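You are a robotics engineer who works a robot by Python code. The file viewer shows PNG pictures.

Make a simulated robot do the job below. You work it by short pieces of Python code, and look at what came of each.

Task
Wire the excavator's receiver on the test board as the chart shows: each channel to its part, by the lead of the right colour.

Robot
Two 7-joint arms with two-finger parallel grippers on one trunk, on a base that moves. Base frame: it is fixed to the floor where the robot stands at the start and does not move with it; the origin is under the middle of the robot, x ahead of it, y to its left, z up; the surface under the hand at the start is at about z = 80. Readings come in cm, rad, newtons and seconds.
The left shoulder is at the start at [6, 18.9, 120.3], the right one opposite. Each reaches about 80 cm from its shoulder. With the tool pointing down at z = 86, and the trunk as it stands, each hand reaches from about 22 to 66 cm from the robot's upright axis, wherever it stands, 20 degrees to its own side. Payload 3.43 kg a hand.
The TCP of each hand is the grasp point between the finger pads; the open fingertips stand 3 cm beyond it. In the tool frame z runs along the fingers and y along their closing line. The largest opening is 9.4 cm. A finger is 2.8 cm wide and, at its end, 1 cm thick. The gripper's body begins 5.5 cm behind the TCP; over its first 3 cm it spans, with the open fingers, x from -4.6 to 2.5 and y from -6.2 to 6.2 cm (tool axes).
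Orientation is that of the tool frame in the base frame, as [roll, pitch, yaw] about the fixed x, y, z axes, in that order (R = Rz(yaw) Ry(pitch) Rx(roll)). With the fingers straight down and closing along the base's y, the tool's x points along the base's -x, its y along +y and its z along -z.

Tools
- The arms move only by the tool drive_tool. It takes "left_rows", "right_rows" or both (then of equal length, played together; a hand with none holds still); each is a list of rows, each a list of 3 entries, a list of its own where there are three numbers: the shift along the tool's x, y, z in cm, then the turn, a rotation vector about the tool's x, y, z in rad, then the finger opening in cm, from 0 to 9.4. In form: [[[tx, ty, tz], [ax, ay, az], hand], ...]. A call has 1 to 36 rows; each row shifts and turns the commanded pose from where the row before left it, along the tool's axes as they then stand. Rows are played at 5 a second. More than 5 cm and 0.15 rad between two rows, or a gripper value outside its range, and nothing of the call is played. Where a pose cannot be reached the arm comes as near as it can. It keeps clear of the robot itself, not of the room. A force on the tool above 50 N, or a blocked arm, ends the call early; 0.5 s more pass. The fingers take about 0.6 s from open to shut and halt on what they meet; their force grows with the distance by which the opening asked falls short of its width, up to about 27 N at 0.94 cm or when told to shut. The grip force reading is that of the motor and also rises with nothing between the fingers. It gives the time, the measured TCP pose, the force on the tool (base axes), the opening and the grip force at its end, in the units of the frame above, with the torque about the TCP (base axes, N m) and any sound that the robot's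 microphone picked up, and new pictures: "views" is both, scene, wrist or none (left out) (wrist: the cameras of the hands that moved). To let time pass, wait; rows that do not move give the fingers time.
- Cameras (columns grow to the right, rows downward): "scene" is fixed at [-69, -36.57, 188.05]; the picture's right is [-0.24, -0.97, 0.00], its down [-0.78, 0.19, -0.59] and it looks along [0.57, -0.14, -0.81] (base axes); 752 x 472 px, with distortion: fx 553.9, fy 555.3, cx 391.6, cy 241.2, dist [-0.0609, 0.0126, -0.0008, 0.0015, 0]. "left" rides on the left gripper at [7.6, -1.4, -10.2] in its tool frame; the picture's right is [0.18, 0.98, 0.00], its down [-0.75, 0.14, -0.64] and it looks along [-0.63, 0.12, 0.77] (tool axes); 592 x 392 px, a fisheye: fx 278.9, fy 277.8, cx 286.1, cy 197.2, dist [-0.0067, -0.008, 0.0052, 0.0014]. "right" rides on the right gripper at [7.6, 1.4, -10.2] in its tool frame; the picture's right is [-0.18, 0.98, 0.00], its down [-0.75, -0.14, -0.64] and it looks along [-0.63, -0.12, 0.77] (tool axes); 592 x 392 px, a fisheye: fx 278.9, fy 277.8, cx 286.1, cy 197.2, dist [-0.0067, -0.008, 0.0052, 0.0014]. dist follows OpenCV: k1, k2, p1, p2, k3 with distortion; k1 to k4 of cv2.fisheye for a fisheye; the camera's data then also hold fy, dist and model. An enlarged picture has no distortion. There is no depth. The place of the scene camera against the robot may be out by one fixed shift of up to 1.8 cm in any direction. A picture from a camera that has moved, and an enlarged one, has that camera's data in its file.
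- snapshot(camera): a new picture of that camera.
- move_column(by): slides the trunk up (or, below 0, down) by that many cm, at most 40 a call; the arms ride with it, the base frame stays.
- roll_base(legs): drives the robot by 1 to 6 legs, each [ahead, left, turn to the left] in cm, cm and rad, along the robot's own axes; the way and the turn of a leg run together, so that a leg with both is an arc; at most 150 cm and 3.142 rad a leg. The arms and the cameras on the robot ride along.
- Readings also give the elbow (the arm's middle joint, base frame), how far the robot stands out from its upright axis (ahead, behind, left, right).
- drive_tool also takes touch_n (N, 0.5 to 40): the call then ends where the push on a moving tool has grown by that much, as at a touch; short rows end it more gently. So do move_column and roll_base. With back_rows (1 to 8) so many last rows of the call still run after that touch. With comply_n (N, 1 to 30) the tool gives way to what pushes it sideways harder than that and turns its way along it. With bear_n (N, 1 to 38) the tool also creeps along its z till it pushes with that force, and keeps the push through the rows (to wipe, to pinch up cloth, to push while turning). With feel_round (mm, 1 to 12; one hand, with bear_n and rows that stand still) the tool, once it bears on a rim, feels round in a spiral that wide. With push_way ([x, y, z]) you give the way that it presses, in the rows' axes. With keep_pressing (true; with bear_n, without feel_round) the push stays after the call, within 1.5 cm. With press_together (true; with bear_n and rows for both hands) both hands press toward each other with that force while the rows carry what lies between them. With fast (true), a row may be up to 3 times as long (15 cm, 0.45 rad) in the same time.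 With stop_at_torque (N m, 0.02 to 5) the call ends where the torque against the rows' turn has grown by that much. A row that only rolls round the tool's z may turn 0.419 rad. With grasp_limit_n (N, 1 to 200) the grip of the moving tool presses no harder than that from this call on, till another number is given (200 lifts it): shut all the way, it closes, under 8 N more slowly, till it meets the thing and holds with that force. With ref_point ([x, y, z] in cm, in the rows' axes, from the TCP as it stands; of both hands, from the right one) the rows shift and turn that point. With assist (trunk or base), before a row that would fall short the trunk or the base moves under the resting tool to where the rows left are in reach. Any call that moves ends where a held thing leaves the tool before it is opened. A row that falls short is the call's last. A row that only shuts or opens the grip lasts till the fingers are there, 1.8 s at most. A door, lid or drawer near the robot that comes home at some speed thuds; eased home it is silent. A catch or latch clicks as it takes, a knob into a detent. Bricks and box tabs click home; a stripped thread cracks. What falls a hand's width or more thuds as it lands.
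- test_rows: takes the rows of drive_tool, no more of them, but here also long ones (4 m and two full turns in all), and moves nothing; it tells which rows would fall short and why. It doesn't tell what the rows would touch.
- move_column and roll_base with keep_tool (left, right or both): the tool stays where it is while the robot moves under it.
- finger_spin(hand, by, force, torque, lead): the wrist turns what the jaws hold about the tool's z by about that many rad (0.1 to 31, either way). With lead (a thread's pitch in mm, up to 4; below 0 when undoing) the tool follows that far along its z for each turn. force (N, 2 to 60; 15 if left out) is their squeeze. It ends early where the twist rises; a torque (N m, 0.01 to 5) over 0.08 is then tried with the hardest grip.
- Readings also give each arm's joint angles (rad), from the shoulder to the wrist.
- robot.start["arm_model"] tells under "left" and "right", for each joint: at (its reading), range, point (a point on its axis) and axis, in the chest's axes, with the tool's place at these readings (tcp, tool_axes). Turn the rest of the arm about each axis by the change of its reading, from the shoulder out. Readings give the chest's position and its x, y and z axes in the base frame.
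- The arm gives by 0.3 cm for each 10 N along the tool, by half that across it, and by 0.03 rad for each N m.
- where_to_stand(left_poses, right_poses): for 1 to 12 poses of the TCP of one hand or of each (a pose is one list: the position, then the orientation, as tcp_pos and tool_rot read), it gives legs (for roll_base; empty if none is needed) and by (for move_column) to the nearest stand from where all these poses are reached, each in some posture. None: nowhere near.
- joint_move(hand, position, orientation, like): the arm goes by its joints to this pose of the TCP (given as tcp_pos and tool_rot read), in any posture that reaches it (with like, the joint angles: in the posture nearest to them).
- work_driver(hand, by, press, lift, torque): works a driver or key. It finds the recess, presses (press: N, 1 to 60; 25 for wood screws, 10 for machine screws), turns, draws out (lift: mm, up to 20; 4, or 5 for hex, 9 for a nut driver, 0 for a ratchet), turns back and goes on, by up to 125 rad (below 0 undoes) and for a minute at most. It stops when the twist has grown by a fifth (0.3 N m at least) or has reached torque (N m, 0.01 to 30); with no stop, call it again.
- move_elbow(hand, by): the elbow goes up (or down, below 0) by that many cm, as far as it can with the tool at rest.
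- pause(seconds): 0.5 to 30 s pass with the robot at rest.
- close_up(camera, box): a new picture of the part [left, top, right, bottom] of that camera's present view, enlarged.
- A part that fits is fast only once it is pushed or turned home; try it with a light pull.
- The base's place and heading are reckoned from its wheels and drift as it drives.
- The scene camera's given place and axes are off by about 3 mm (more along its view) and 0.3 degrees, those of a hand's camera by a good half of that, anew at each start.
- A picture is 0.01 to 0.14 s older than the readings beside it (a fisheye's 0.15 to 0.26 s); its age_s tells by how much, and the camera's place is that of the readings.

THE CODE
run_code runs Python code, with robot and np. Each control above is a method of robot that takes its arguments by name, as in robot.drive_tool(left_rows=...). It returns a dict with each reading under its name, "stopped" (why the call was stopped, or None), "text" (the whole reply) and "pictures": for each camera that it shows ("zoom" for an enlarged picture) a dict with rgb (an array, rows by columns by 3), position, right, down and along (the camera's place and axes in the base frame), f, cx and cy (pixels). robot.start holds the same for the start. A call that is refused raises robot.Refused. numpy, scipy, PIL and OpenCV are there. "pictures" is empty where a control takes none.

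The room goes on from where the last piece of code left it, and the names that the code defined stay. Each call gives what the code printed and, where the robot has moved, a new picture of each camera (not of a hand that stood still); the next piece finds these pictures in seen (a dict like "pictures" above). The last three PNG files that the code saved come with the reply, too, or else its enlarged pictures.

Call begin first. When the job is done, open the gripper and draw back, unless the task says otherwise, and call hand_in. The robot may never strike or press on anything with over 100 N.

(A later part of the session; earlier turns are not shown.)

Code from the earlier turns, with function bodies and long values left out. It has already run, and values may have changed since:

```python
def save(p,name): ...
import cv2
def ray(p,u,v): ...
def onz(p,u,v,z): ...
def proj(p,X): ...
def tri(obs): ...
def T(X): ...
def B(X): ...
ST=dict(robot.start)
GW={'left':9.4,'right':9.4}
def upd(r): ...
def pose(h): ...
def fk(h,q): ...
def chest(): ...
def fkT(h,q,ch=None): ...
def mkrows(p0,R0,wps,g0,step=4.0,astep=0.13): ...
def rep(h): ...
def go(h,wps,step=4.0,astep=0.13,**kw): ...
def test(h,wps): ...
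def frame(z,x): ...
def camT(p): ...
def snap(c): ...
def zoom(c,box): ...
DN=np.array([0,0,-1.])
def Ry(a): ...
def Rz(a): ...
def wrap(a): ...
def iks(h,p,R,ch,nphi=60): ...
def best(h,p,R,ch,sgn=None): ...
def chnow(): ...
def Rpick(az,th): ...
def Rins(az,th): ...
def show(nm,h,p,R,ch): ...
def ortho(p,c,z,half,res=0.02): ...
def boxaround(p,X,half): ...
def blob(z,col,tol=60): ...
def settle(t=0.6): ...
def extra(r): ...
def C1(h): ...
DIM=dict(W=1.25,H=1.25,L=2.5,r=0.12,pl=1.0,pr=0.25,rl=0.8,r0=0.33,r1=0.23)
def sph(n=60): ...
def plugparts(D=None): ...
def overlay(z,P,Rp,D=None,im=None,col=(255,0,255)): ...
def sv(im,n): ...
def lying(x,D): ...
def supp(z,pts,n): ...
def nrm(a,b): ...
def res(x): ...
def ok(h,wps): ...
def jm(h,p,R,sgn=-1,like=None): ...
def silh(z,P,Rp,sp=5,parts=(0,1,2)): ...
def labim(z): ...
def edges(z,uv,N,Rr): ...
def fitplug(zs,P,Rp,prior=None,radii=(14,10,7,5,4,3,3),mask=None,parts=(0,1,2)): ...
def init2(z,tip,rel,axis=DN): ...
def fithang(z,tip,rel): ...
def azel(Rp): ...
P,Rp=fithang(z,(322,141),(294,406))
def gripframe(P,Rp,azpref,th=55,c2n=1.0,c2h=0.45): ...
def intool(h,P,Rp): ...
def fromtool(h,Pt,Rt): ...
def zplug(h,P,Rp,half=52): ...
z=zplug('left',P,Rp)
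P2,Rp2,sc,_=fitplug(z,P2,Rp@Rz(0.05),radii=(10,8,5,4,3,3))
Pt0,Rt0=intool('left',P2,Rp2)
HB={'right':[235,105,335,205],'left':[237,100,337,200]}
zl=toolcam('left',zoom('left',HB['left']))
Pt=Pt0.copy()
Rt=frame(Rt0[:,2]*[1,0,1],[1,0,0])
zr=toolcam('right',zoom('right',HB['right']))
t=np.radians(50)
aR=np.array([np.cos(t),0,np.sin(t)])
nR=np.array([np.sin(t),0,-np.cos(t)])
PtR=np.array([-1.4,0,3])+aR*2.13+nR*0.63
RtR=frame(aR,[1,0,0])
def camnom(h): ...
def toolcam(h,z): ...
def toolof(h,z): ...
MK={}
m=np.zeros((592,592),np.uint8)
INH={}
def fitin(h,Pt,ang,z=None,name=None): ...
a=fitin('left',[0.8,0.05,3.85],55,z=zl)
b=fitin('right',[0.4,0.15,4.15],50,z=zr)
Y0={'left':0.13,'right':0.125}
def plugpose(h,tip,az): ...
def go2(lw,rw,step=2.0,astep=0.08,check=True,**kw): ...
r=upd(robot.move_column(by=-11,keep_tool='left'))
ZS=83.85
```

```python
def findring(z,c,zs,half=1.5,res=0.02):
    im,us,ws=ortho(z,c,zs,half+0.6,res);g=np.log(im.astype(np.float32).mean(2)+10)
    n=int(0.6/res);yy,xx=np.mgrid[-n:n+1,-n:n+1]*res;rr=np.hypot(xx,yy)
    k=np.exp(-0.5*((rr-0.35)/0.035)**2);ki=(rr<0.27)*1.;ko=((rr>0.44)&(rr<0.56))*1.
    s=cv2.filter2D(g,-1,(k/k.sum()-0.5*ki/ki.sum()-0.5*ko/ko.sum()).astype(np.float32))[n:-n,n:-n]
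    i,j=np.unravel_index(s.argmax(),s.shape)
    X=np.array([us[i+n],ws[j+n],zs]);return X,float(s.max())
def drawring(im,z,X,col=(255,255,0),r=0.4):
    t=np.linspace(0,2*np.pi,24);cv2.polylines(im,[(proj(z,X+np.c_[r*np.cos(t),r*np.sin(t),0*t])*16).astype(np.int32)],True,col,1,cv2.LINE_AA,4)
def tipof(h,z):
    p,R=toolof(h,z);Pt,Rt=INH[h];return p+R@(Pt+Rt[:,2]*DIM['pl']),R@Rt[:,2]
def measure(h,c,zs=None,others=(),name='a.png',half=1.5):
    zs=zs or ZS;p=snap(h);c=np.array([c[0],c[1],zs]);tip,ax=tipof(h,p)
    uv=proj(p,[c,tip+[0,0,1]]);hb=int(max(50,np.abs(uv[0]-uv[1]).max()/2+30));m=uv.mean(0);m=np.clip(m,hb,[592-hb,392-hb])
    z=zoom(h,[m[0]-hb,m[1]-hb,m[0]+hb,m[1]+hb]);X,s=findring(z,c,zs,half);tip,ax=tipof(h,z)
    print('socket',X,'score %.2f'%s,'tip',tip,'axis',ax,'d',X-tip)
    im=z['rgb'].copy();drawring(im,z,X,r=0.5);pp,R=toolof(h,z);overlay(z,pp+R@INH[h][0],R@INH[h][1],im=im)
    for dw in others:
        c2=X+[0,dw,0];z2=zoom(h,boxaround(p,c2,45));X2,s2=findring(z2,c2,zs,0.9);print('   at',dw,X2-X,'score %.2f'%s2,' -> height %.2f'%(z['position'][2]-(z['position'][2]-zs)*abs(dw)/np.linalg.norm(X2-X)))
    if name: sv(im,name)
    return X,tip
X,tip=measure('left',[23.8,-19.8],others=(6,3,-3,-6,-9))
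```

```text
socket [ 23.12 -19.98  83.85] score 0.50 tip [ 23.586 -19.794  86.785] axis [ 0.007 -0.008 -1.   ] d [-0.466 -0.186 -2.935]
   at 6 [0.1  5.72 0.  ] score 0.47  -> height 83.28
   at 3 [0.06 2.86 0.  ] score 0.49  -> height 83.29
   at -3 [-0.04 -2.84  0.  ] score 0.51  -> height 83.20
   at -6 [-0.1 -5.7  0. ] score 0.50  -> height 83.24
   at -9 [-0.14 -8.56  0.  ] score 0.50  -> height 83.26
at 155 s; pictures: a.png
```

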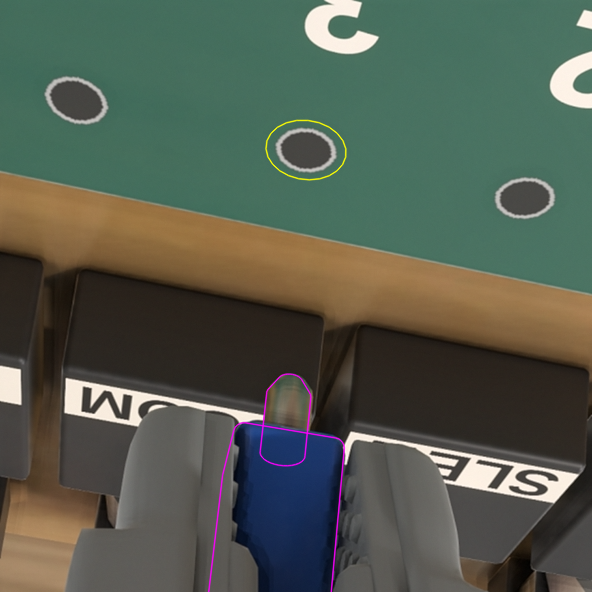

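```python
def shift(h,d,**kw):
    p,R=pose(h);return go(h,[(p+np.array(d,float),None,None)],**kw)
X,tip=measure('left',[23.8,-19.9],zs=83.27,name=None)
shift('left',X-tip+[0,0,1.3]);settle()
X,tip=measure('left',X,zs=83.27,others=(6,-6))
```

```text
socket [ 23.78 -19.92  83.27] score 0.51 tip [ 23.586 -19.794  86.785] axis [ 0.007 -0.008 -1.   ] d [ 0.194 -0.126 -3.515]
left p [ 22.369 -20.161  89.06 ] z [ 0.575 -0.001 -0.818] x [-0.818 -0.002 -0.575] F [0.03  0.848 0.   ] w 1.18 27.5 q [-0.648  0.89   0.866  1.531  0.548 -0.735  0.136]
socket [ 24.04 -19.84  83.27] score 0.49 tip [ 23.827 -19.906  84.556] axis [ 0.007 -0.011 -1.   ] d [ 0.213  0.066 -1.286]
   at 6 [0.08 6.   0.  ] score 0.46  -> height 83.27
   at -6 [-0.1  -6.04  0.  ] score 0.48  -> height 83.34
at 156 s; pictures: scene, left, a.png
```

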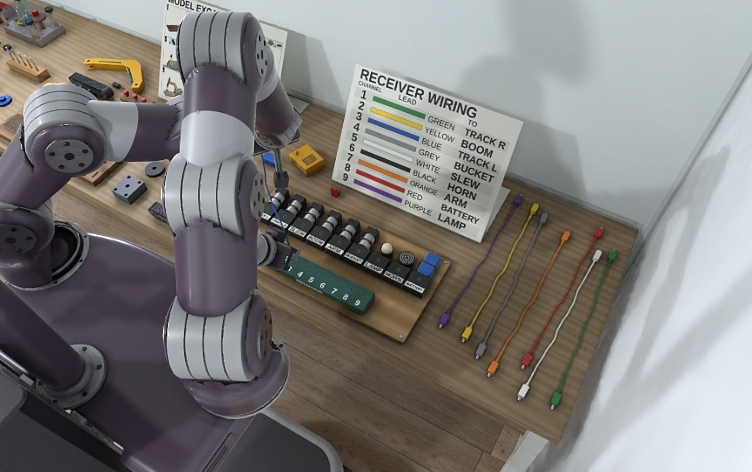

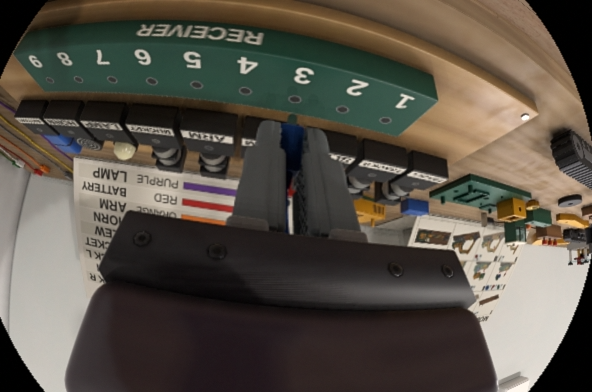

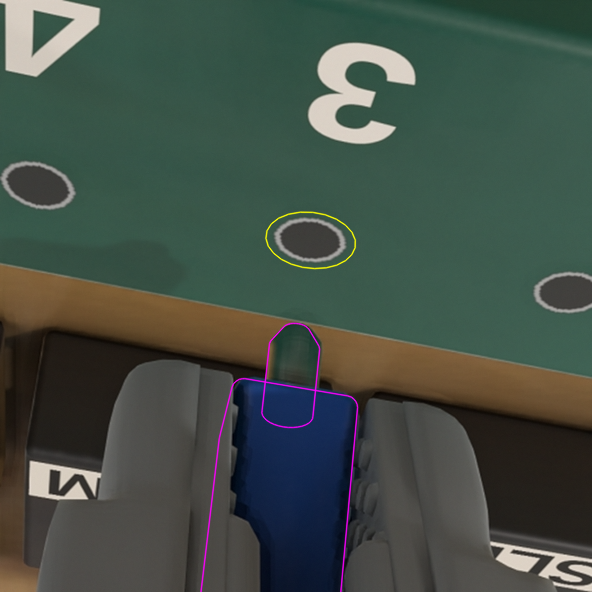

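```python
ZS=83.3
def measure(h,c,others=(),name='a.png',half=1.5,verbose=True):
    zs=ZS;p=snap(h);c=np.array([c[0],c[1],zs]);tip,ax=tipof(h,p)
    uv=proj(p,[c,tip+[0,0,1]]);hb=int(max(50,np.abs(uv[0]-uv[1]).max()/2+30));m=uv.mean(0);m=np.clip(m,hb,[592-hb,392-hb])
    z=zoom(h,[m[0]-hb,m[1]-hb,m[0]+hb,m[1]+hb]);X,s=findring(z,c,zs,half);tip,ax=tipof(h,z)
    im=z['rgb'].copy();drawring(im,z,X,r=0.5);pp,R=toolof(h,z);overlay(z,pp+R@INH[h][0],R@INH[h][1],im=im)
    ks=[];wt=[];txt=''
    for dw in others:
        dv=np.array([0,dw,0.]) if np.isscalar(dw) else np.array([dw[0],dw[1],0.])
        c2=X+dv;z2=zoom(h,boxaround(p,c2,45));X2,s2=findring(z2,c2,zs,0.8);k=np.linalg.norm(dv)/np.linalg.norm(X2-X);txt+=' [%s k %.3f s %.2f]'%(dw,k,s2)
        if s2>0.15 and abs(k-1)<0.06: ks.append(k);wt.append(np.linalg.norm(dv))
    if ks: k=np.average(ks,weights=wt);X=z['position']+(X-z['position'])*k
    if verbose: print('socket',X,'s %.2f'%s,'axis',ax,'d',X-tip,txt)
    if name: sv(im,name)
    return X,X-tip
shift('left',X-tip+[0,0,0.35]);settle()
X,d=measure('left',X,others=(6,-6))
```

```text
left p [ 22.632 -19.929  88.31 ] z [ 0.575 -0.001 -0.818] x [-0.818 -0.002 -0.575] F [ 0.351 -0.083  0.6  ] w 1.18 26.6 q [-0.637  0.925  0.864  1.499  0.538 -0.737  0.136]
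socket [ 23.816 -19.903  83.316] s 0.48 axis [ 0.007 -0.01  -1.   ] d [-0.154 -0.083 -0.331]  [6 k 1.000 s 0.44] [-6 k 0.997 s 0.46]
at 157 s; pictures: scene, left, a.png
```

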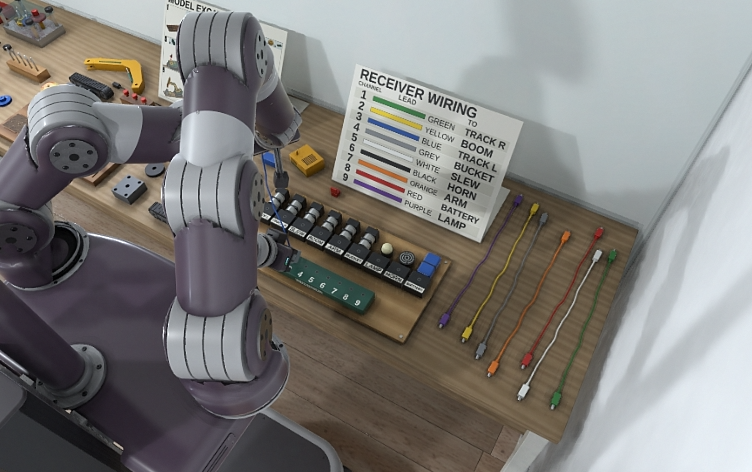

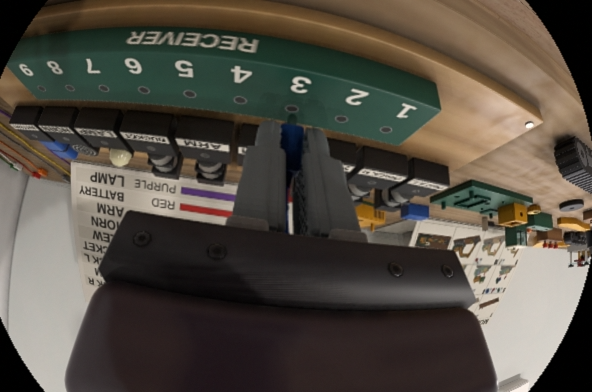

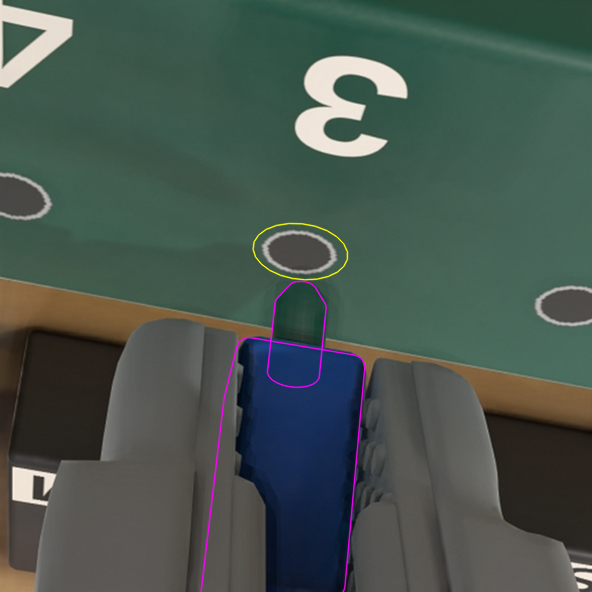

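```python
shift('left',[-0.13,-0.07,0]);settle()
X,d=measure('left',X,others=(6,-6),name=None)
r=shift('left',[d[0]*0.7,d[1]*0.7,-1.3],step=0.12,touch_n=4);settle()
print(T(ST['left_force']))
z=zoom('left',[242,62,342,162]);save(z,'a.png');print(tipof('left',z)[0]-X)
```

```text
left p [ 22.586 -20.218  88.21 ] z [ 0.575 -0.001 -0.818] x [-0.818 -0.002 -0.575] F [-0.025 -0.707  0.9  ] w 1.18 26.9 q [-0.642  0.929  0.862  1.496  0.543 -0.735  0.136]
socket [ 23.847 -19.83   83.227] s 0.45 axis [ 0.007 -0.009 -1.   ] d [-0.065  0.06  -0.276]  [6 k 1.010 s 0.45] [-6 k 1.007 s 0.45]
   >> stopped in row 9 (left hand): the force on the tool changed by as much as was asked; the commanded pose now lies on the row's line, as far along as the tool got | stopped in row 9 (left hand): the force on the tool changed by as much as was asked; the commanded pose now lies on the row's line, as far along as the tool got
left p [ 22.579 -20.21   87.75 ] z [ 0.575 -0.001 -0.818] x [-0.818 -0.002 -0.575] F [0.02  0.565 0.5  ] w 1.18 27.1 q [-0.646  0.949  0.86   1.478  0.546 -0.735  0.136]
[ 0.487 -0.229  2.5  ]
[ 0.127 -0.19  -0.207]
at 162 s; pictures: scene, left, a.png
```

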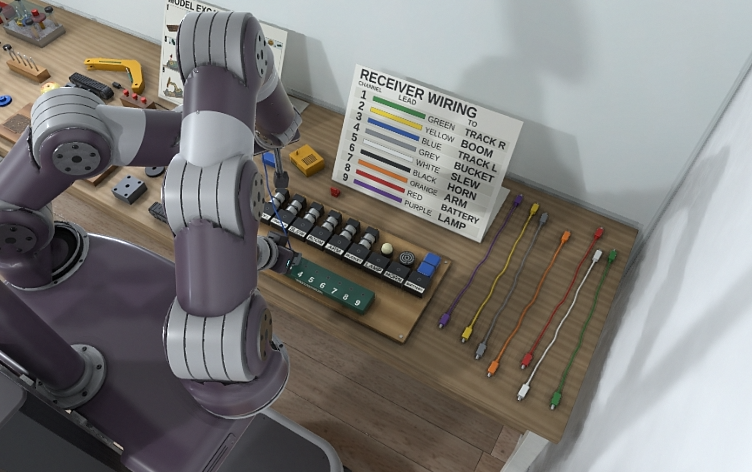

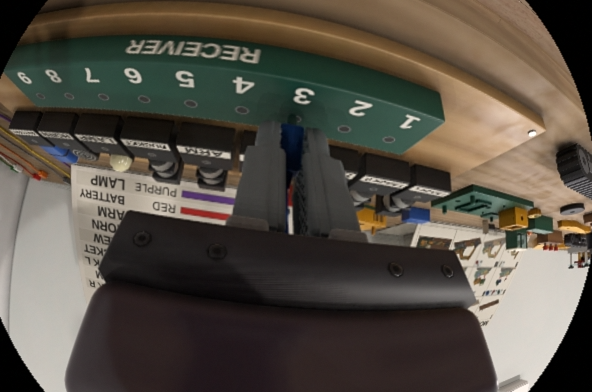

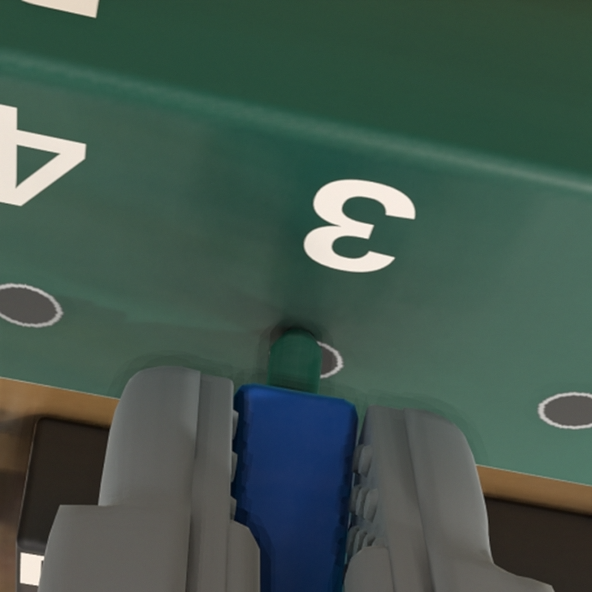

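```python
p=snap('left');Xs=[]
for dw in(6,3,-3,-6):
    c2=X+[0,dw,0];z2=zoom('left',boxaround(p,c2,45));X2,s2=findring(z2,c2,ZS,0.8);Xs.append(X2)
Xs=np.array(Xs);k=12/np.linalg.norm(Xs[0]-Xs[3]);o=p['position'];Xc=o+((Xs[1]+Xs[2])/2-o)*k;print(Xs,k,Xc)
tip,ax=tipof('left',p);kk=(Xc[2]-o[2])/(tip[2]-o[2]);print('model tip',tip,'scale',kk,'true tip',o+(tip-o)*kk,'to go',Xc-(o+(tip-o)*kk))
old=INH['left'];im=fitin('left',old[0],55,name='a.png');print(old[0])
```

```text
[[ 23.987 -13.91   83.3  ]
 [ 23.967 -16.89   83.3  ]
 [ 23.867 -22.89   83.3  ]
 [ 23.827 -25.89   83.3  ]] 1.0015801262121993 [ 23.939 -19.887  83.287]
model tip [ 23.974 -20.019  83.02 ] scale 0.9689839405121673 true tip [ 23.552 -20.066  83.287] to go [0.387 0.179 0.   ]
left in hand [0.896 0.139 3.891] angle 55.4 ay -0.003 score 0.39  finger corner 0.45 over the face
[0.89  0.13  3.865]
at 162 s; pictures: a.png
```

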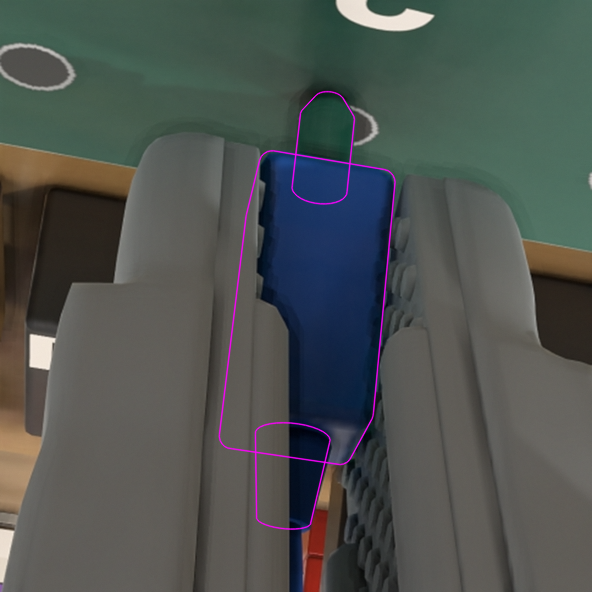

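```python
K=0.97
for k_ in DIM: DIM[k_]*=K
PARTS=plugparts();print(DIM)
for h in INH:
    c=camnom(h)[0];INH[h]=(c+(INH[h][0]-c)*K,INH[h][1]);Y0[h]=c[1]+(Y0[h]-c[1])*K
shift('left',[0,0,0.45]);shift('left',[0.39,0.18,0]);settle()
X,d=measure('left',Xc,others=(6,-6),name='a.png')
```

```text
{'W': 1.261, 'H': 1.261, 'L': 2.5122999999999998, 'r': 0.11639999999999999, 'pl': 0.97, 'pr': 0.2619, 'rl': 0.7953999999999999, 'r0': 0.33949999999999997, 'r1': 0.2425}
left p [ 22.717 -20.123  88.08 ] z [ 0.575 -0.003 -0.818] x [-0.818 -0.001 -0.575] F [0.638 0.048 0.1  ] w 1.18 27.4 q [-0.642  0.932  0.862  1.492  0.545 -0.735  0.136]
left p [ 22.987 -20.09   87.92 ] z [ 0.575 -0.003 -0.818] x [-0.818 -0.001 -0.575] F [ 0.048 -0.638  1.1  ] w 1.18 27.4 q [-0.63   0.934  0.859  1.487  0.536 -0.73   0.129]
socket [ 23.919 -19.845  83.287] s 0.47 axis [ 0.008 -0.005 -1.   ] d [-0.001 -0.03  -0.382]  [6 k 1.000 s 0.44] [-6 k 1.003 s 0.47]
at 163 s; pictures: scene, left, a.png
```

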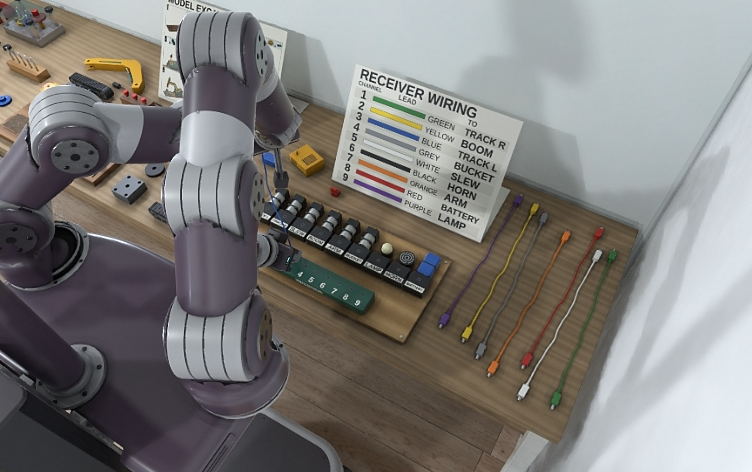

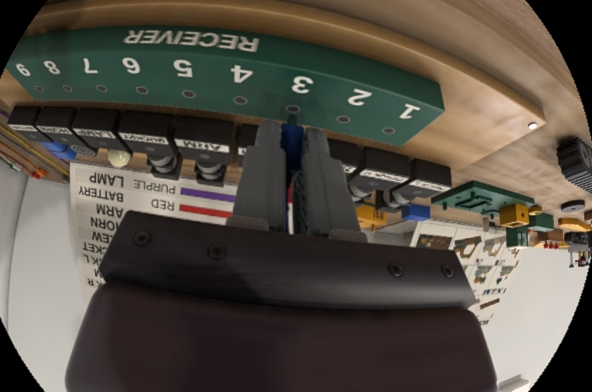

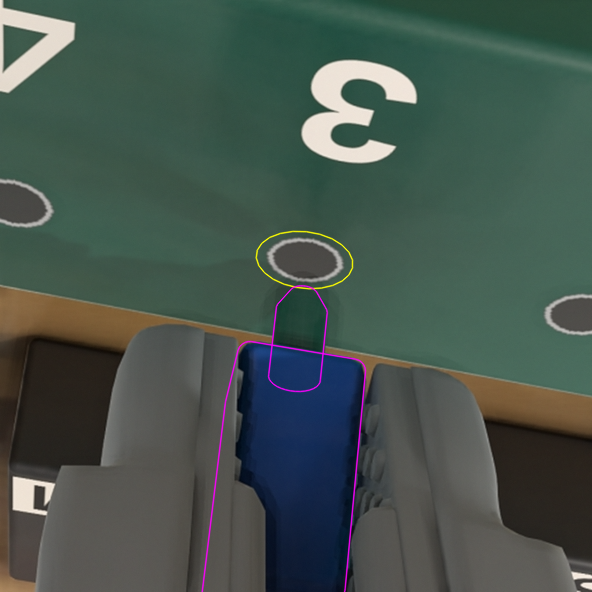

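```python
def relnow(h,X,others,name='a.png'):
    "tip against the socket, from its neighbours"
    p=snap(h);Xs=[];dv=[]
    for dw in others:
        d=np.array([0,dw,0.]) if np.isscalar(dw) else np.array([dw[0],dw[1],0.])
        c2=np.array([X[0],X[1],ZS])+d;z2=zoom(h,boxaround(p,c2,45));X2,s2=findring(z2,c2,ZS,0.8);Xs.append(X2);dv.append(d)
    Xs=np.array(Xs);dv=np.array(dv);o=p['position']
    a=(dv[:,0]+1j*dv[:,1]);b=Xs[:,0]+1j*Xs[:,1];m=np.linalg.lstsq(np.c_[a,np.ones(len(a))],b,rcond=None)[0]
    Xc=o+(np.array([m[1].real,m[1].imag,ZS])-o)/abs(m[0]);tip,ax=tipof(h,p);print('socket-tip',Xc-tip,'k %.3f'%(1/abs(m[0])),'F',T(ST[h+'_force']))
    if name: z=zoom(h,[HB[h][0],HB[h][1]-20,HB[h][2],HB[h][3]-20]);save(z,name)
    return Xc-tip
r=shift('left',[0,-0.02,-1.6],step=0.12,touch_n=5);settle()
d=relnow('left',X,(6,-6))
```

```text
>> stopped in row 6 (left hand): the force on the tool changed by as much as was asked; the commanded pose now lies on the row's line, as far along as the tool got | stopped in row 6 (left hand): the force on the tool changed by as much as was asked; the commanded pose now lies on the row's line, as far along as the tool got
left p [ 22.902 -19.896  87.64 ] z [ 0.573 -0.005 -0.82 ] x [-0.82  -0.003 -0.573] F [-0.781 -2.095  0.1  ] w 1.18 26.8 q [-0.628  0.948  0.86   1.475  0.529 -0.731  0.134]
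socket-tip [ 0.01  -0.009  0.007] k 1.002 F [-1.639 -2.348  0.5  ]
at 165 s; pictures: scene, left, a.png
```

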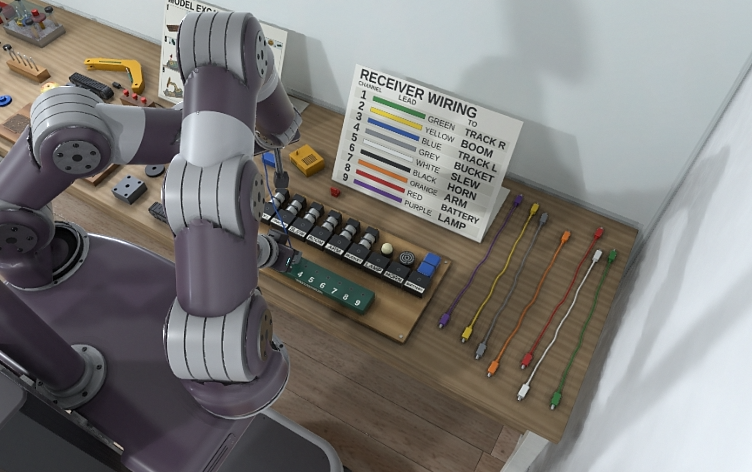

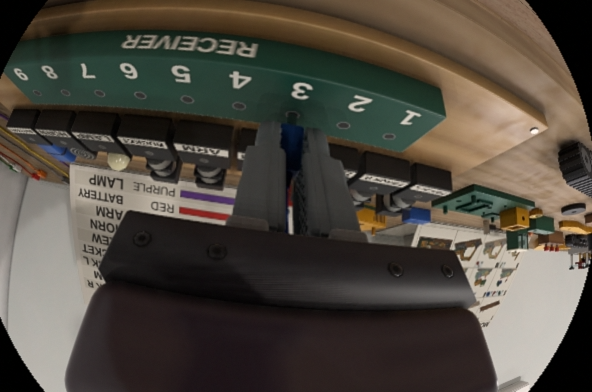

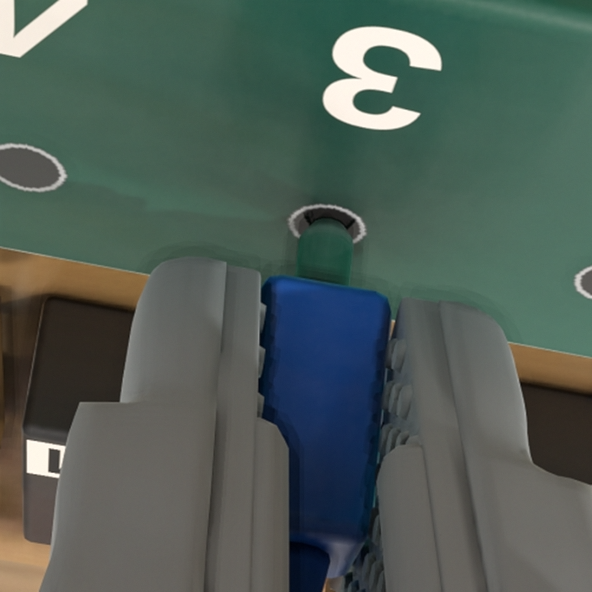

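```python
r=shift('left',[-0.02,-0.03,-1.2],step=0.1,touch_n=12);settle()
d=relnow('left',X,(6,-6))
```

```text
>> None | heard: snap
left p [ 22.85  -19.958  86.83 ] z [ 0.579 -0.004 -0.816] x [-0.816 -0.002 -0.579] F [ 0.062 -2.266  7.3  ] w 1.18 26.8 q [-0.63   0.983  0.857  1.445  0.531 -0.737  0.136]
socket-tip [-0.018 -0.001  0.88 ] k 1.002 F [-0.98  -1.735  6.5  ]
at 169 s; pictures: scene, left, a.png
```

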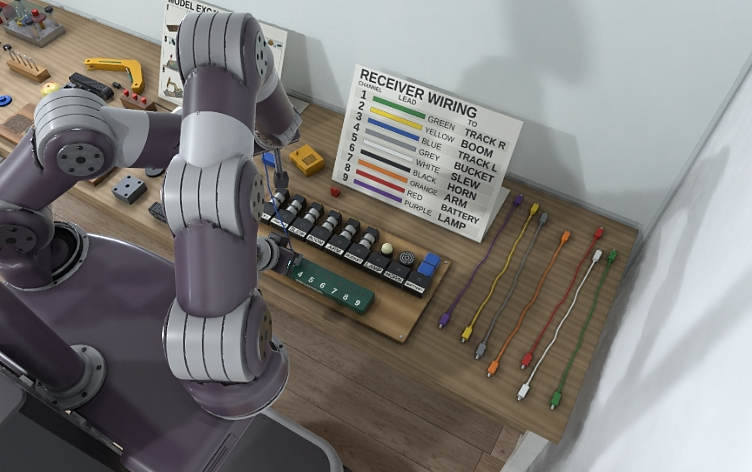

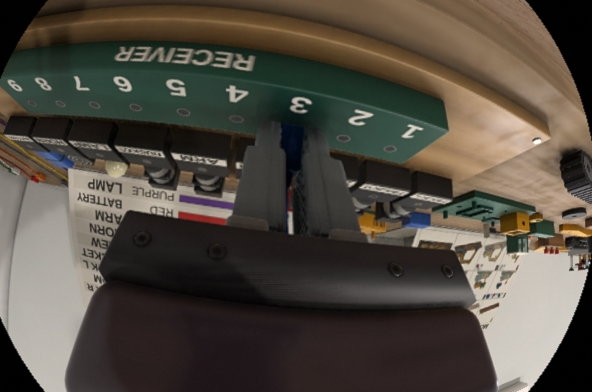

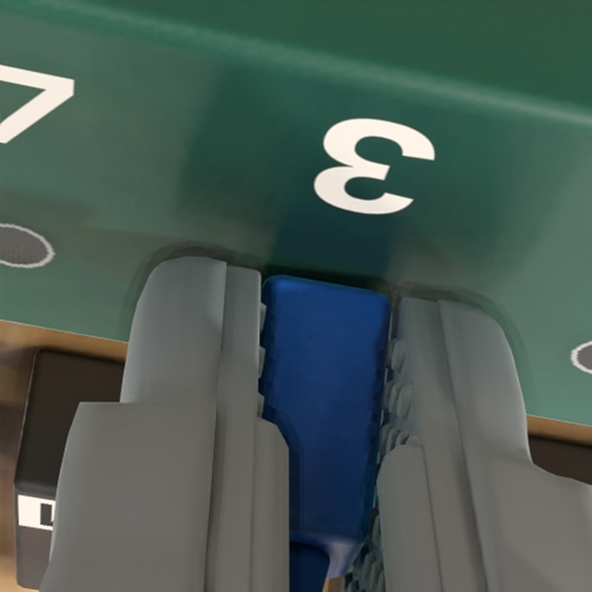

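```python
r=shift('left',[0,0,-0.2],step=0.1,touch_n=8);settle()
d=relnow('left',X,(6,-6),None)
for i in range(4):
    r=shift('left',[0,0,0.13]);settle()
    d=relnow('left',X,(6,-6),None)
    if ST['left_force'][2]<-1.5: break
```

```text
left p [ 22.865 -20.121  86.72 ] z [ 0.582 -0.    -0.813] x [-0.813 -0.002 -0.582] F [ 1.371  2.782 11.7  ] w 1.18 27.1 q [-0.634  0.99   0.857  1.442  0.538 -0.744  0.134]
socket-tip [-0.014  0.001  0.968] k 0.993 F [ 0.78   0.044 11.4  ]
left p [ 22.887 -20.115  86.73 ] z [ 0.577 -0.005 -0.817] x [-0.817 -0.001 -0.577] F [-1.478 -1.788  4.6  ] w 1.18 26.2 q [-0.63   0.986  0.857  1.443  0.534 -0.737  0.134]
socket-tip [0.009 0.009 0.957] k 1.002 F [-0.678 -1.179  4.8  ]
left p [ 22.887 -20.115  86.73 ] z [ 0.577 -0.005 -0.817] x [-0.817 -0.001 -0.577] F [ 1.096 -1.029  2.1  ] w 1.18 26.8 q [-0.632  0.984  0.857  1.445  0.534 -0.737  0.134]
socket-tip [0.01  0.006 0.954] k 1.002 F [ 1.442 -1.253  3.1  ]
left p [ 22.887 -20.115  86.73 ] z [ 0.577 -0.005 -0.817] x [-0.817 -0.001 -0.577] F [ 2.641 -1.366  0.3  ] w 1.18 26.9 q [-0.632  0.984  0.857  1.445  0.534 -0.737  0.134]
socket-tip [0.003 0.001 0.963] k 1.002 F [ 2.729 -0.874  0.   ]
left p [ 22.908 -20.109  86.74 ] z [ 0.574 -0.008 -0.819] x [-0.819 -0.002 -0.574] F [-0.787 -4.289 -1.1  ] w 1.18 26.8 q [-0.628  0.981  0.857  1.447  0.529 -0.733  0.136]
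socket-tip [-0.003 -0.     0.954] k 0.988 F [-0.699 -3.796 -1.1  ]
at 175 s; pictures: scene, 260_zoom.png, 264_zoom.png, 265_zoom.png
```

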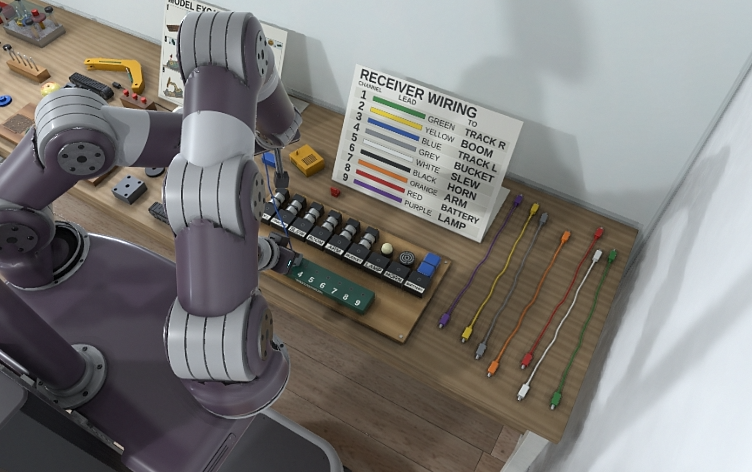

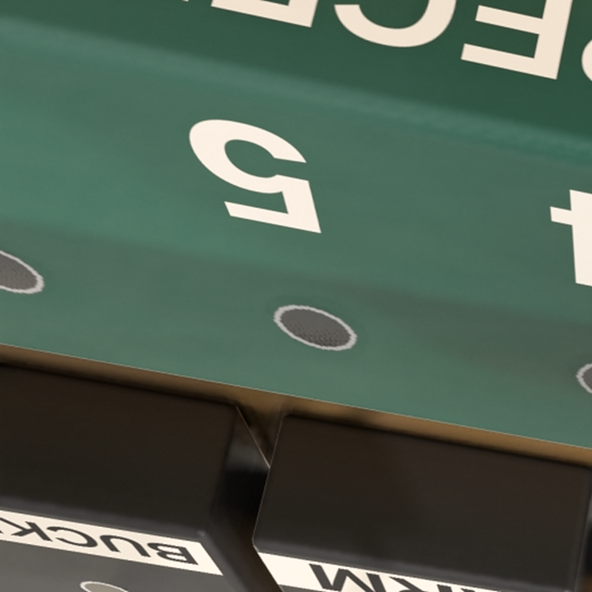

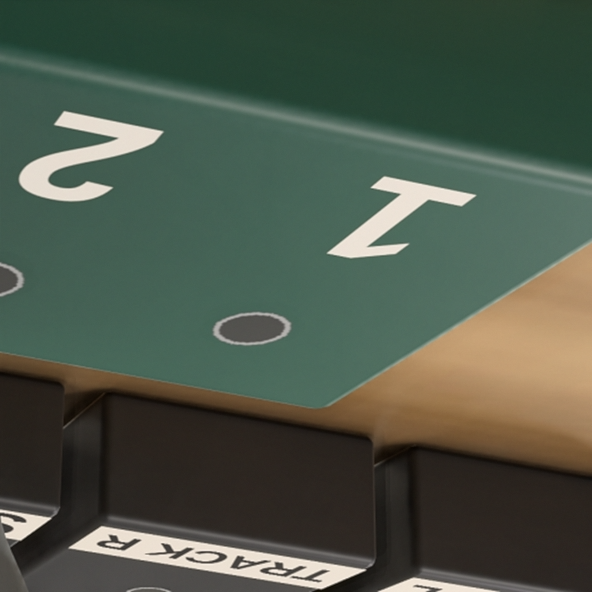

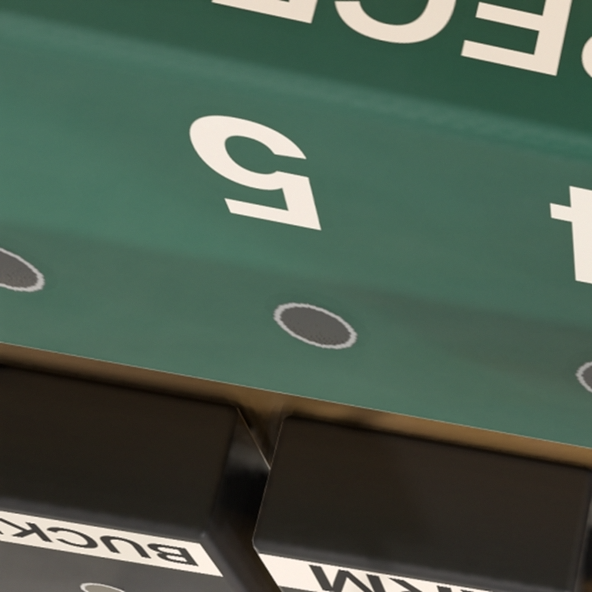

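```python
r=shift('left',[0,-0.03,0.12]);settle();d=relnow('left',X,(6,-6),None)
r=shift('left',[0,0,-0.55],step=0.12,touch_n=12);settle();d=relnow('left',X,(6,-6),None)
r=shift('left',[0,0,0.2])
r=go('left',[(None,None,2.1),(None,None,None),(None,None,None)]);settle()
z=zoom('left',HB['left']);save(z,'a.png')
p,R=pose('left')
r=go('left',[(p+[-3,0,1.5],None,None),(p+[-6,0,5],None,None)],step=1.0);settle(2)
```

```text
left p [ 23.031 -20.049  87.03 ] z [ 0.571 -0.002 -0.821] x [-0.821 -0.002 -0.571] F [-1.329  2.452 -1.3  ] w 1.18 27.0 q [-0.632  0.97   0.853  1.457  0.539 -0.726  0.127]
socket-tip [ 0.014 -0.001  0.592] k 0.998 F [-1.399  0.473 -0.6  ]
left p [ 22.905 -19.988  87.07 ] z [ 0.577  0.    -0.817] x [-0.817 -0.001 -0.577] F [-2.124  1.985  7.1  ] w 1.18 26.7 q [-0.635  0.981  0.853  1.449  0.546 -0.735  0.127]
socket-tip [0.001 0.005 0.732] k 0.993 F [-1.173  2.871  6.8  ]
left p [ 22.92  -19.989  87.07 ] z [ 0.575 -0.003 -0.818] x [-0.818 -0.002 -0.575] F [-2.904  1.941  1.7  ] w 1.18 27.1 q [-0.635  0.977  0.853  1.45   0.545 -0.731  0.127]
left p [ 22.88  -20.122  86.66 ] z [ 0.574 -0.002 -0.819] x [-0.819 -0.002 -0.574] F [-0.361 -0.2   -0.3  ] w 2.09 0.0 q [-0.635  0.986  0.853  1.445  0.543 -0.731  0.129]
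left p [ 16.784 -20.022  91.83 ] z [ 0.574 -0.002 -0.819] x [-0.819 -0.002 -0.574] F [ 0.482 -0.371 -0.1  ] w 2.09 0.1 q [-0.794  0.754  0.951  1.693  0.607 -0.81   0.258]
at 185 s; pictures: scene, left, a.png
```

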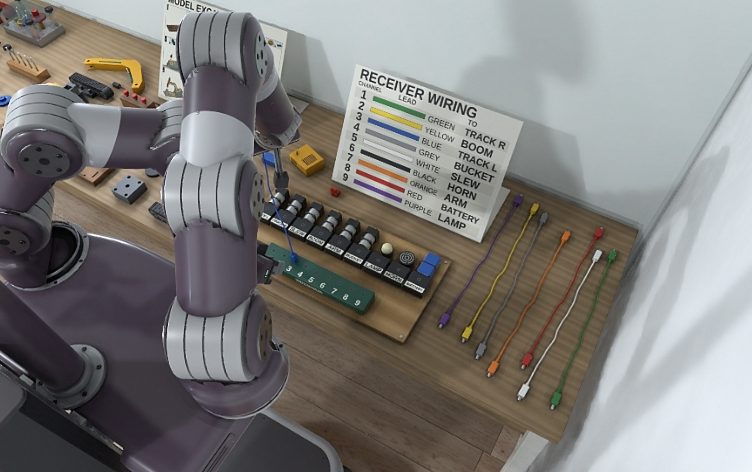

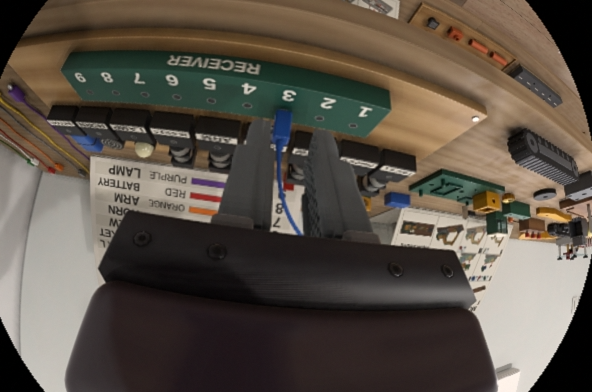

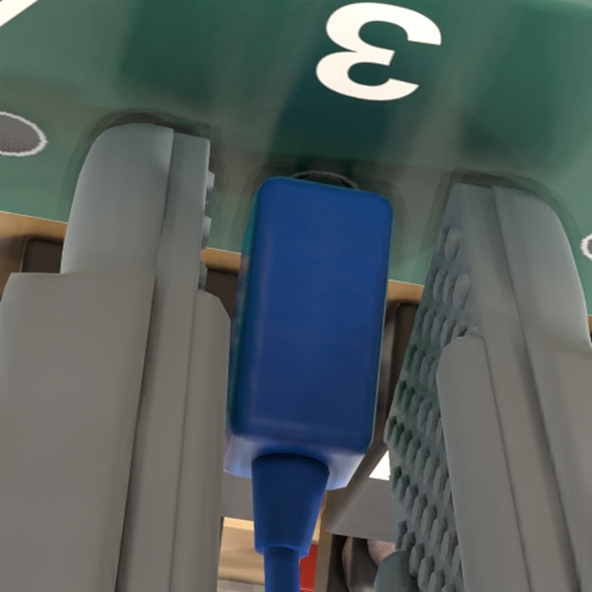

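```python
Rl=pose('left')[1]
r=go('left',[([19.9,-20.0,88.6],Rl,2.3),([22.9,-20.0,87.2],Rl,2.3)],step=1.0);settle()
z=zoom('left',HB['left']);pp,R=toolof('left',z)
P2,Rp2,sc,_=fitplug(z,X+[0,0,0.24],frame(DN,[-1,0,0]),radii=(25,18,12,8,5,4,3,3));print(P2,azel(Rp2),sc,'in tool',R.T@(P2-pp),INH['left'][0]);sv(overlay(z,P2,Rp2),'a.png')
```

```text
left p [ 23.037 -20.085  87.13 ] z [ 0.573 -0.002 -0.82 ] x [-0.82   0.    -0.573] F [-0.555  0.302  0.2  ] w 2.33 0.0 q [-0.632  0.972  0.857  1.45   0.543 -0.726  0.124]
[ 23.51  -19.999  83.584] axis [-0.251 -0.033 -0.967] face az 180.5 0.26410058 in tool [1.514 0.029 3.129] [1.098 0.093 3.469]
at 188 s; pictures: scene, left, a.png
```

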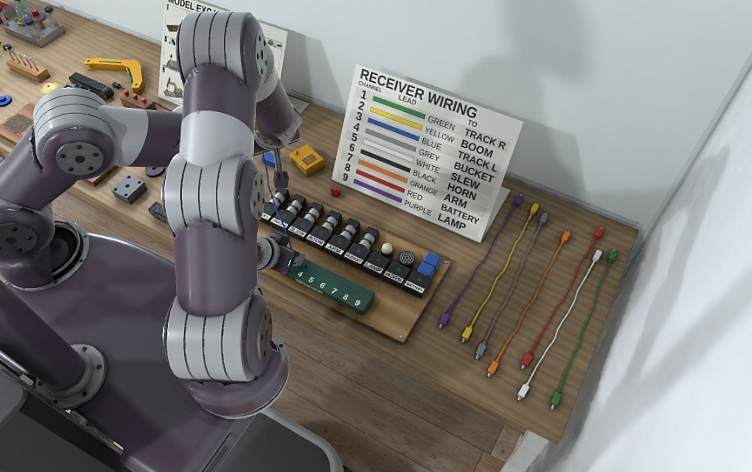

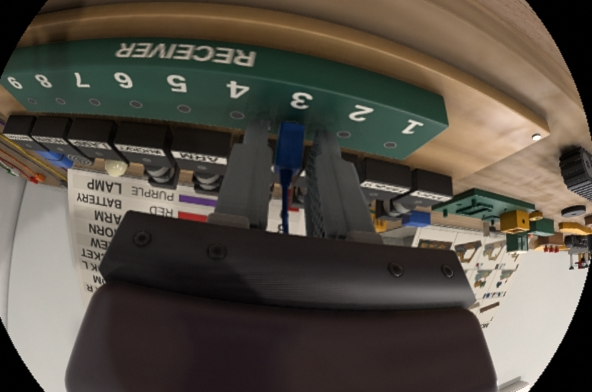

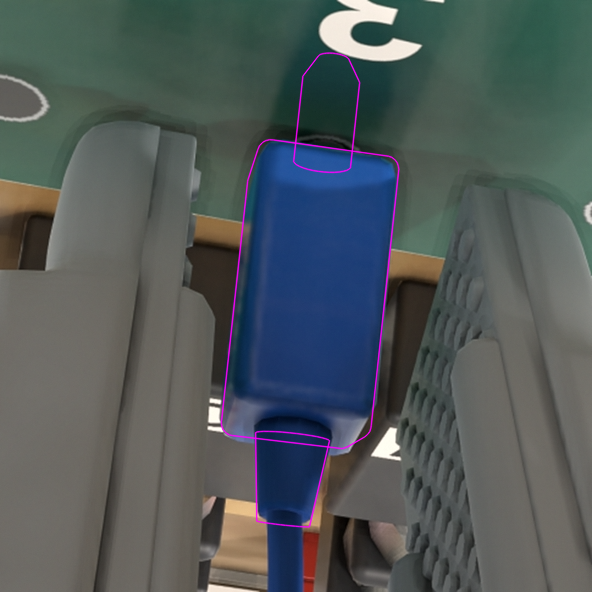

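```python
shift('left',[-0.08,0.03,0.12])
r=go('left',[(None,None,0.0)]);settle()
fitin('left',INH['left'][0],55,name='b.png')
for i in range(4):
    r=shift('left',[0,0,-0.3 if i==0 else -0.15],step=0.1,touch_n=14);settle();d=relnow('left',X,(6,-6),'a.png')
    if ST['left_force'][2]>12: break
```

```text
left p [ 22.937 -20.096  87.2  ] z [ 0.574 -0.001 -0.819] x [-0.819 -0.001 -0.574] F [0.658 0.614 0.1  ] w 2.33 0.0 q [-0.632  0.967  0.859  1.456  0.541 -0.728  0.126]
left p [ 22.895 -20.094  87.22 ] z [ 0.573 -0.001 -0.82 ] x [-0.82  -0.002 -0.573] F [ 0.541 -0.726  0.3  ] w 1.22 26.9 q [-0.63   0.965  0.86   1.457  0.538 -0.728  0.127]
left in hand [1.213 0.067 3.63 ] angle 58.6 ay -0.010 score 0.29  finger corner 0.44 over the face
left p [ 22.828 -19.979  86.99 ] z [ 0.575 -0.004 -0.818] x [-0.818 -0.001 -0.575] F [-1.56  -0.087  6.1  ] w 1.22 27.2 q [-0.63   0.97   0.86   1.452  0.536 -0.731  0.131]
socket-tip [-0.063  0.01   0.789] k 0.990 F [-1.346 -2.076  6.6  ]
left p [ 22.896 -20.066  86.95 ] z [ 0.575 -0.004 -0.818] x [-0.818 -0.001 -0.575] F [-1.029 -1.096  6.4  ] w 1.22 26.6 q [-0.63   0.974  0.86   1.447  0.536 -0.731  0.131]
socket-tip [-0.055  0.019  0.92 ] k 1.013 F [-1.058 -1.944  6.1  ]
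left p [ 22.881 -20.079  86.92 ] z [ 0.579 -0.    -0.816] x [-0.816 -0.002 -0.579] F [ 1.682  1.569 12.2  ] w 1.21 26.9 q [-0.632  0.977  0.859  1.445  0.541 -0.733  0.129]
socket-tip [-0.065  0.019  0.937] k 1.020 F [ 0.731  0.682 11.1  ]
left p [ 22.874 -20.086  86.92 ] z [ 0.579 -0.    -0.815] x [-0.815 -0.002 -0.579] F [ 0.122 -0.57  15.4  ] w 1.21 26.7 q [-0.632  0.979  0.859  1.443  0.541 -0.735  0.127]
socket-tip [-0.044  0.027  0.933] k 1.020 F [-1.335  0.259 14.5  ]
at 195 s; pictures: scene, left, b.png, a.png
```

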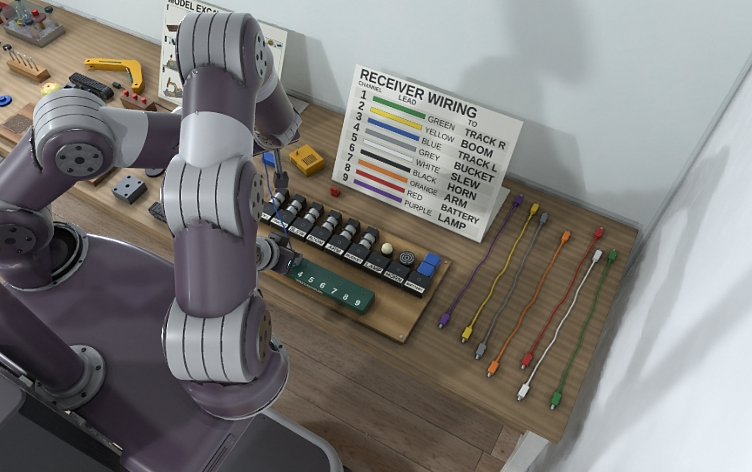

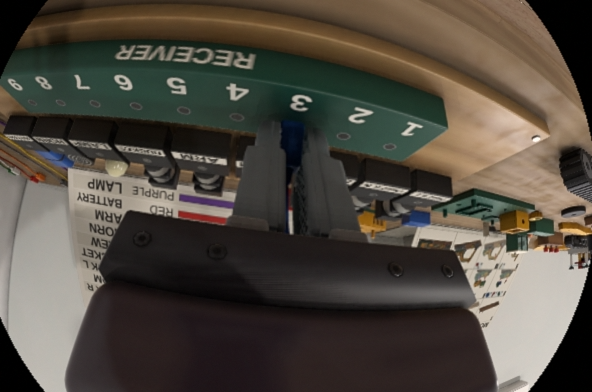

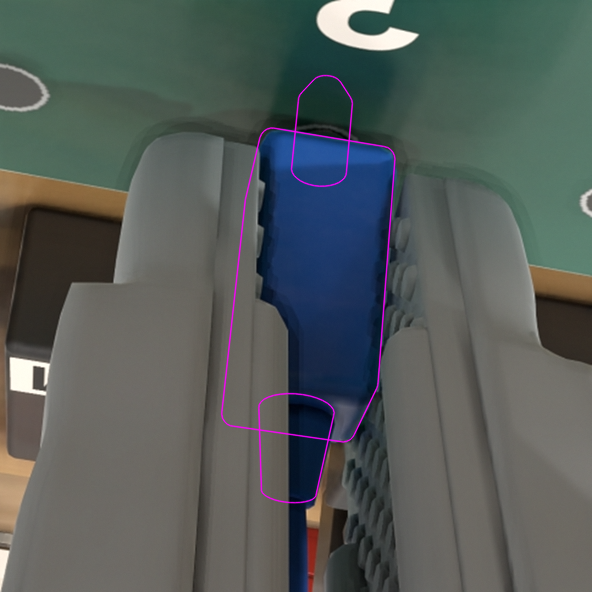

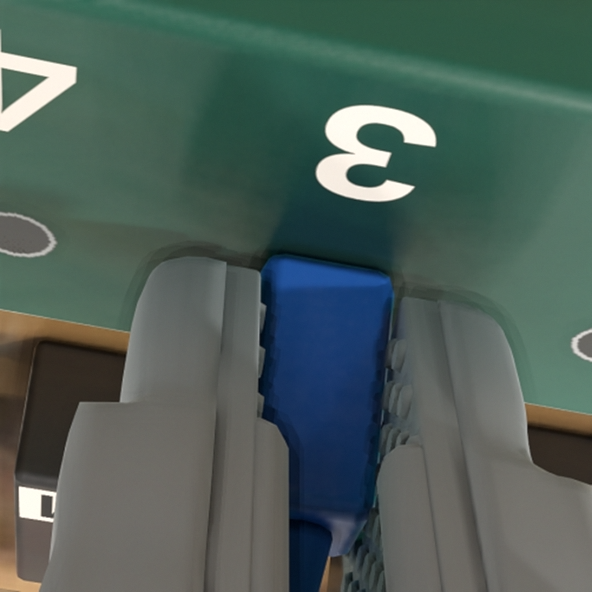

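```python
def release(h,az,back=(3,1.5,7,6),op=2.1):
    for i in range(3):
        f=ST[h+'_force'][2]
        if f<4.5: break
        shift(h,[0,0,min(0.3,(f-3)*0.028)]);settle(0.5)
    go(h,[(None,None,op),(None,None,None),(None,None,None)]);settle(0.5)
    z=zoom(h,HB[h]);n=np.array([np.cos(np.radians(az)),np.sin(np.radians(az)),0]);p,R=pose(h)
    go(h,[(p+n*back[0]-DN*back[1],None,None),(p+n*back[2]-DN*back[3],None,None)],step=1.0)
    return z
z=release('left',180);save(z,'a.png')
wp=[([14,-2,102],Rins(175,60),9.4)]
if ok('left',wp): go('left',wp)
settle(1)
z=zoom('scene',[235,140,395,300]);save(z,'b.png')
```

```text
left p [ 22.888 -20.087  86.92 ] z [ 0.575  0.    -0.818] x [-0.818 -0.002 -0.575] F [2.276 0.345 5.2  ] w 1.21 26.9 q [-0.634  0.976  0.859  1.449  0.543 -0.731  0.127]
left p [ 22.888 -20.087  86.92 ] z [ 0.579 -0.001 -0.816] x [-0.816 -0.001 -0.579] F [1.989 0.214 5.5  ] w 1.21 26.7 q [-0.634  0.976  0.859  1.447  0.543 -0.733  0.127]
left p [ 22.888 -20.087  86.92 ] z [ 0.575 -0.001 -0.818] x [-0.819 -0.001 -0.575] F [ 1.886 -0.703  2.   ] w 1.21 26.7 q [-0.634  0.976  0.859  1.449  0.543 -0.731  0.127]
left p [ 22.906 -19.974  86.89 ] z [ 0.574 -0.001 -0.819] x [-0.819 -0.002 -0.574] F [0.678 1.179 0.9  ] w 2.08 0.0 q [-0.632  0.977  0.86   1.447  0.539 -0.731  0.129]
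left p [ 15.772 -19.831  92.79 ] z [ 0.574 -0.    -0.819] x [-0.819 -0.003 -0.574] F [-0.463  0.936  0.   ] w 2.08 0.0 q [-0.817  0.703  0.967  1.74   0.618 -0.817  0.272]
left p [ 14.106  -1.886 102.03 ] z [ 0.498 -0.049 -0.866] x [-0.862  0.078 -0.5  ] F [-0.015 -0.424  0.1  ] w 9.42 0.1 q [ 0.192  0.276  0.977  2.224 -0.185 -0.852 -0.115]
at 205 s; pictures: scene, left, a.png, b.png
```

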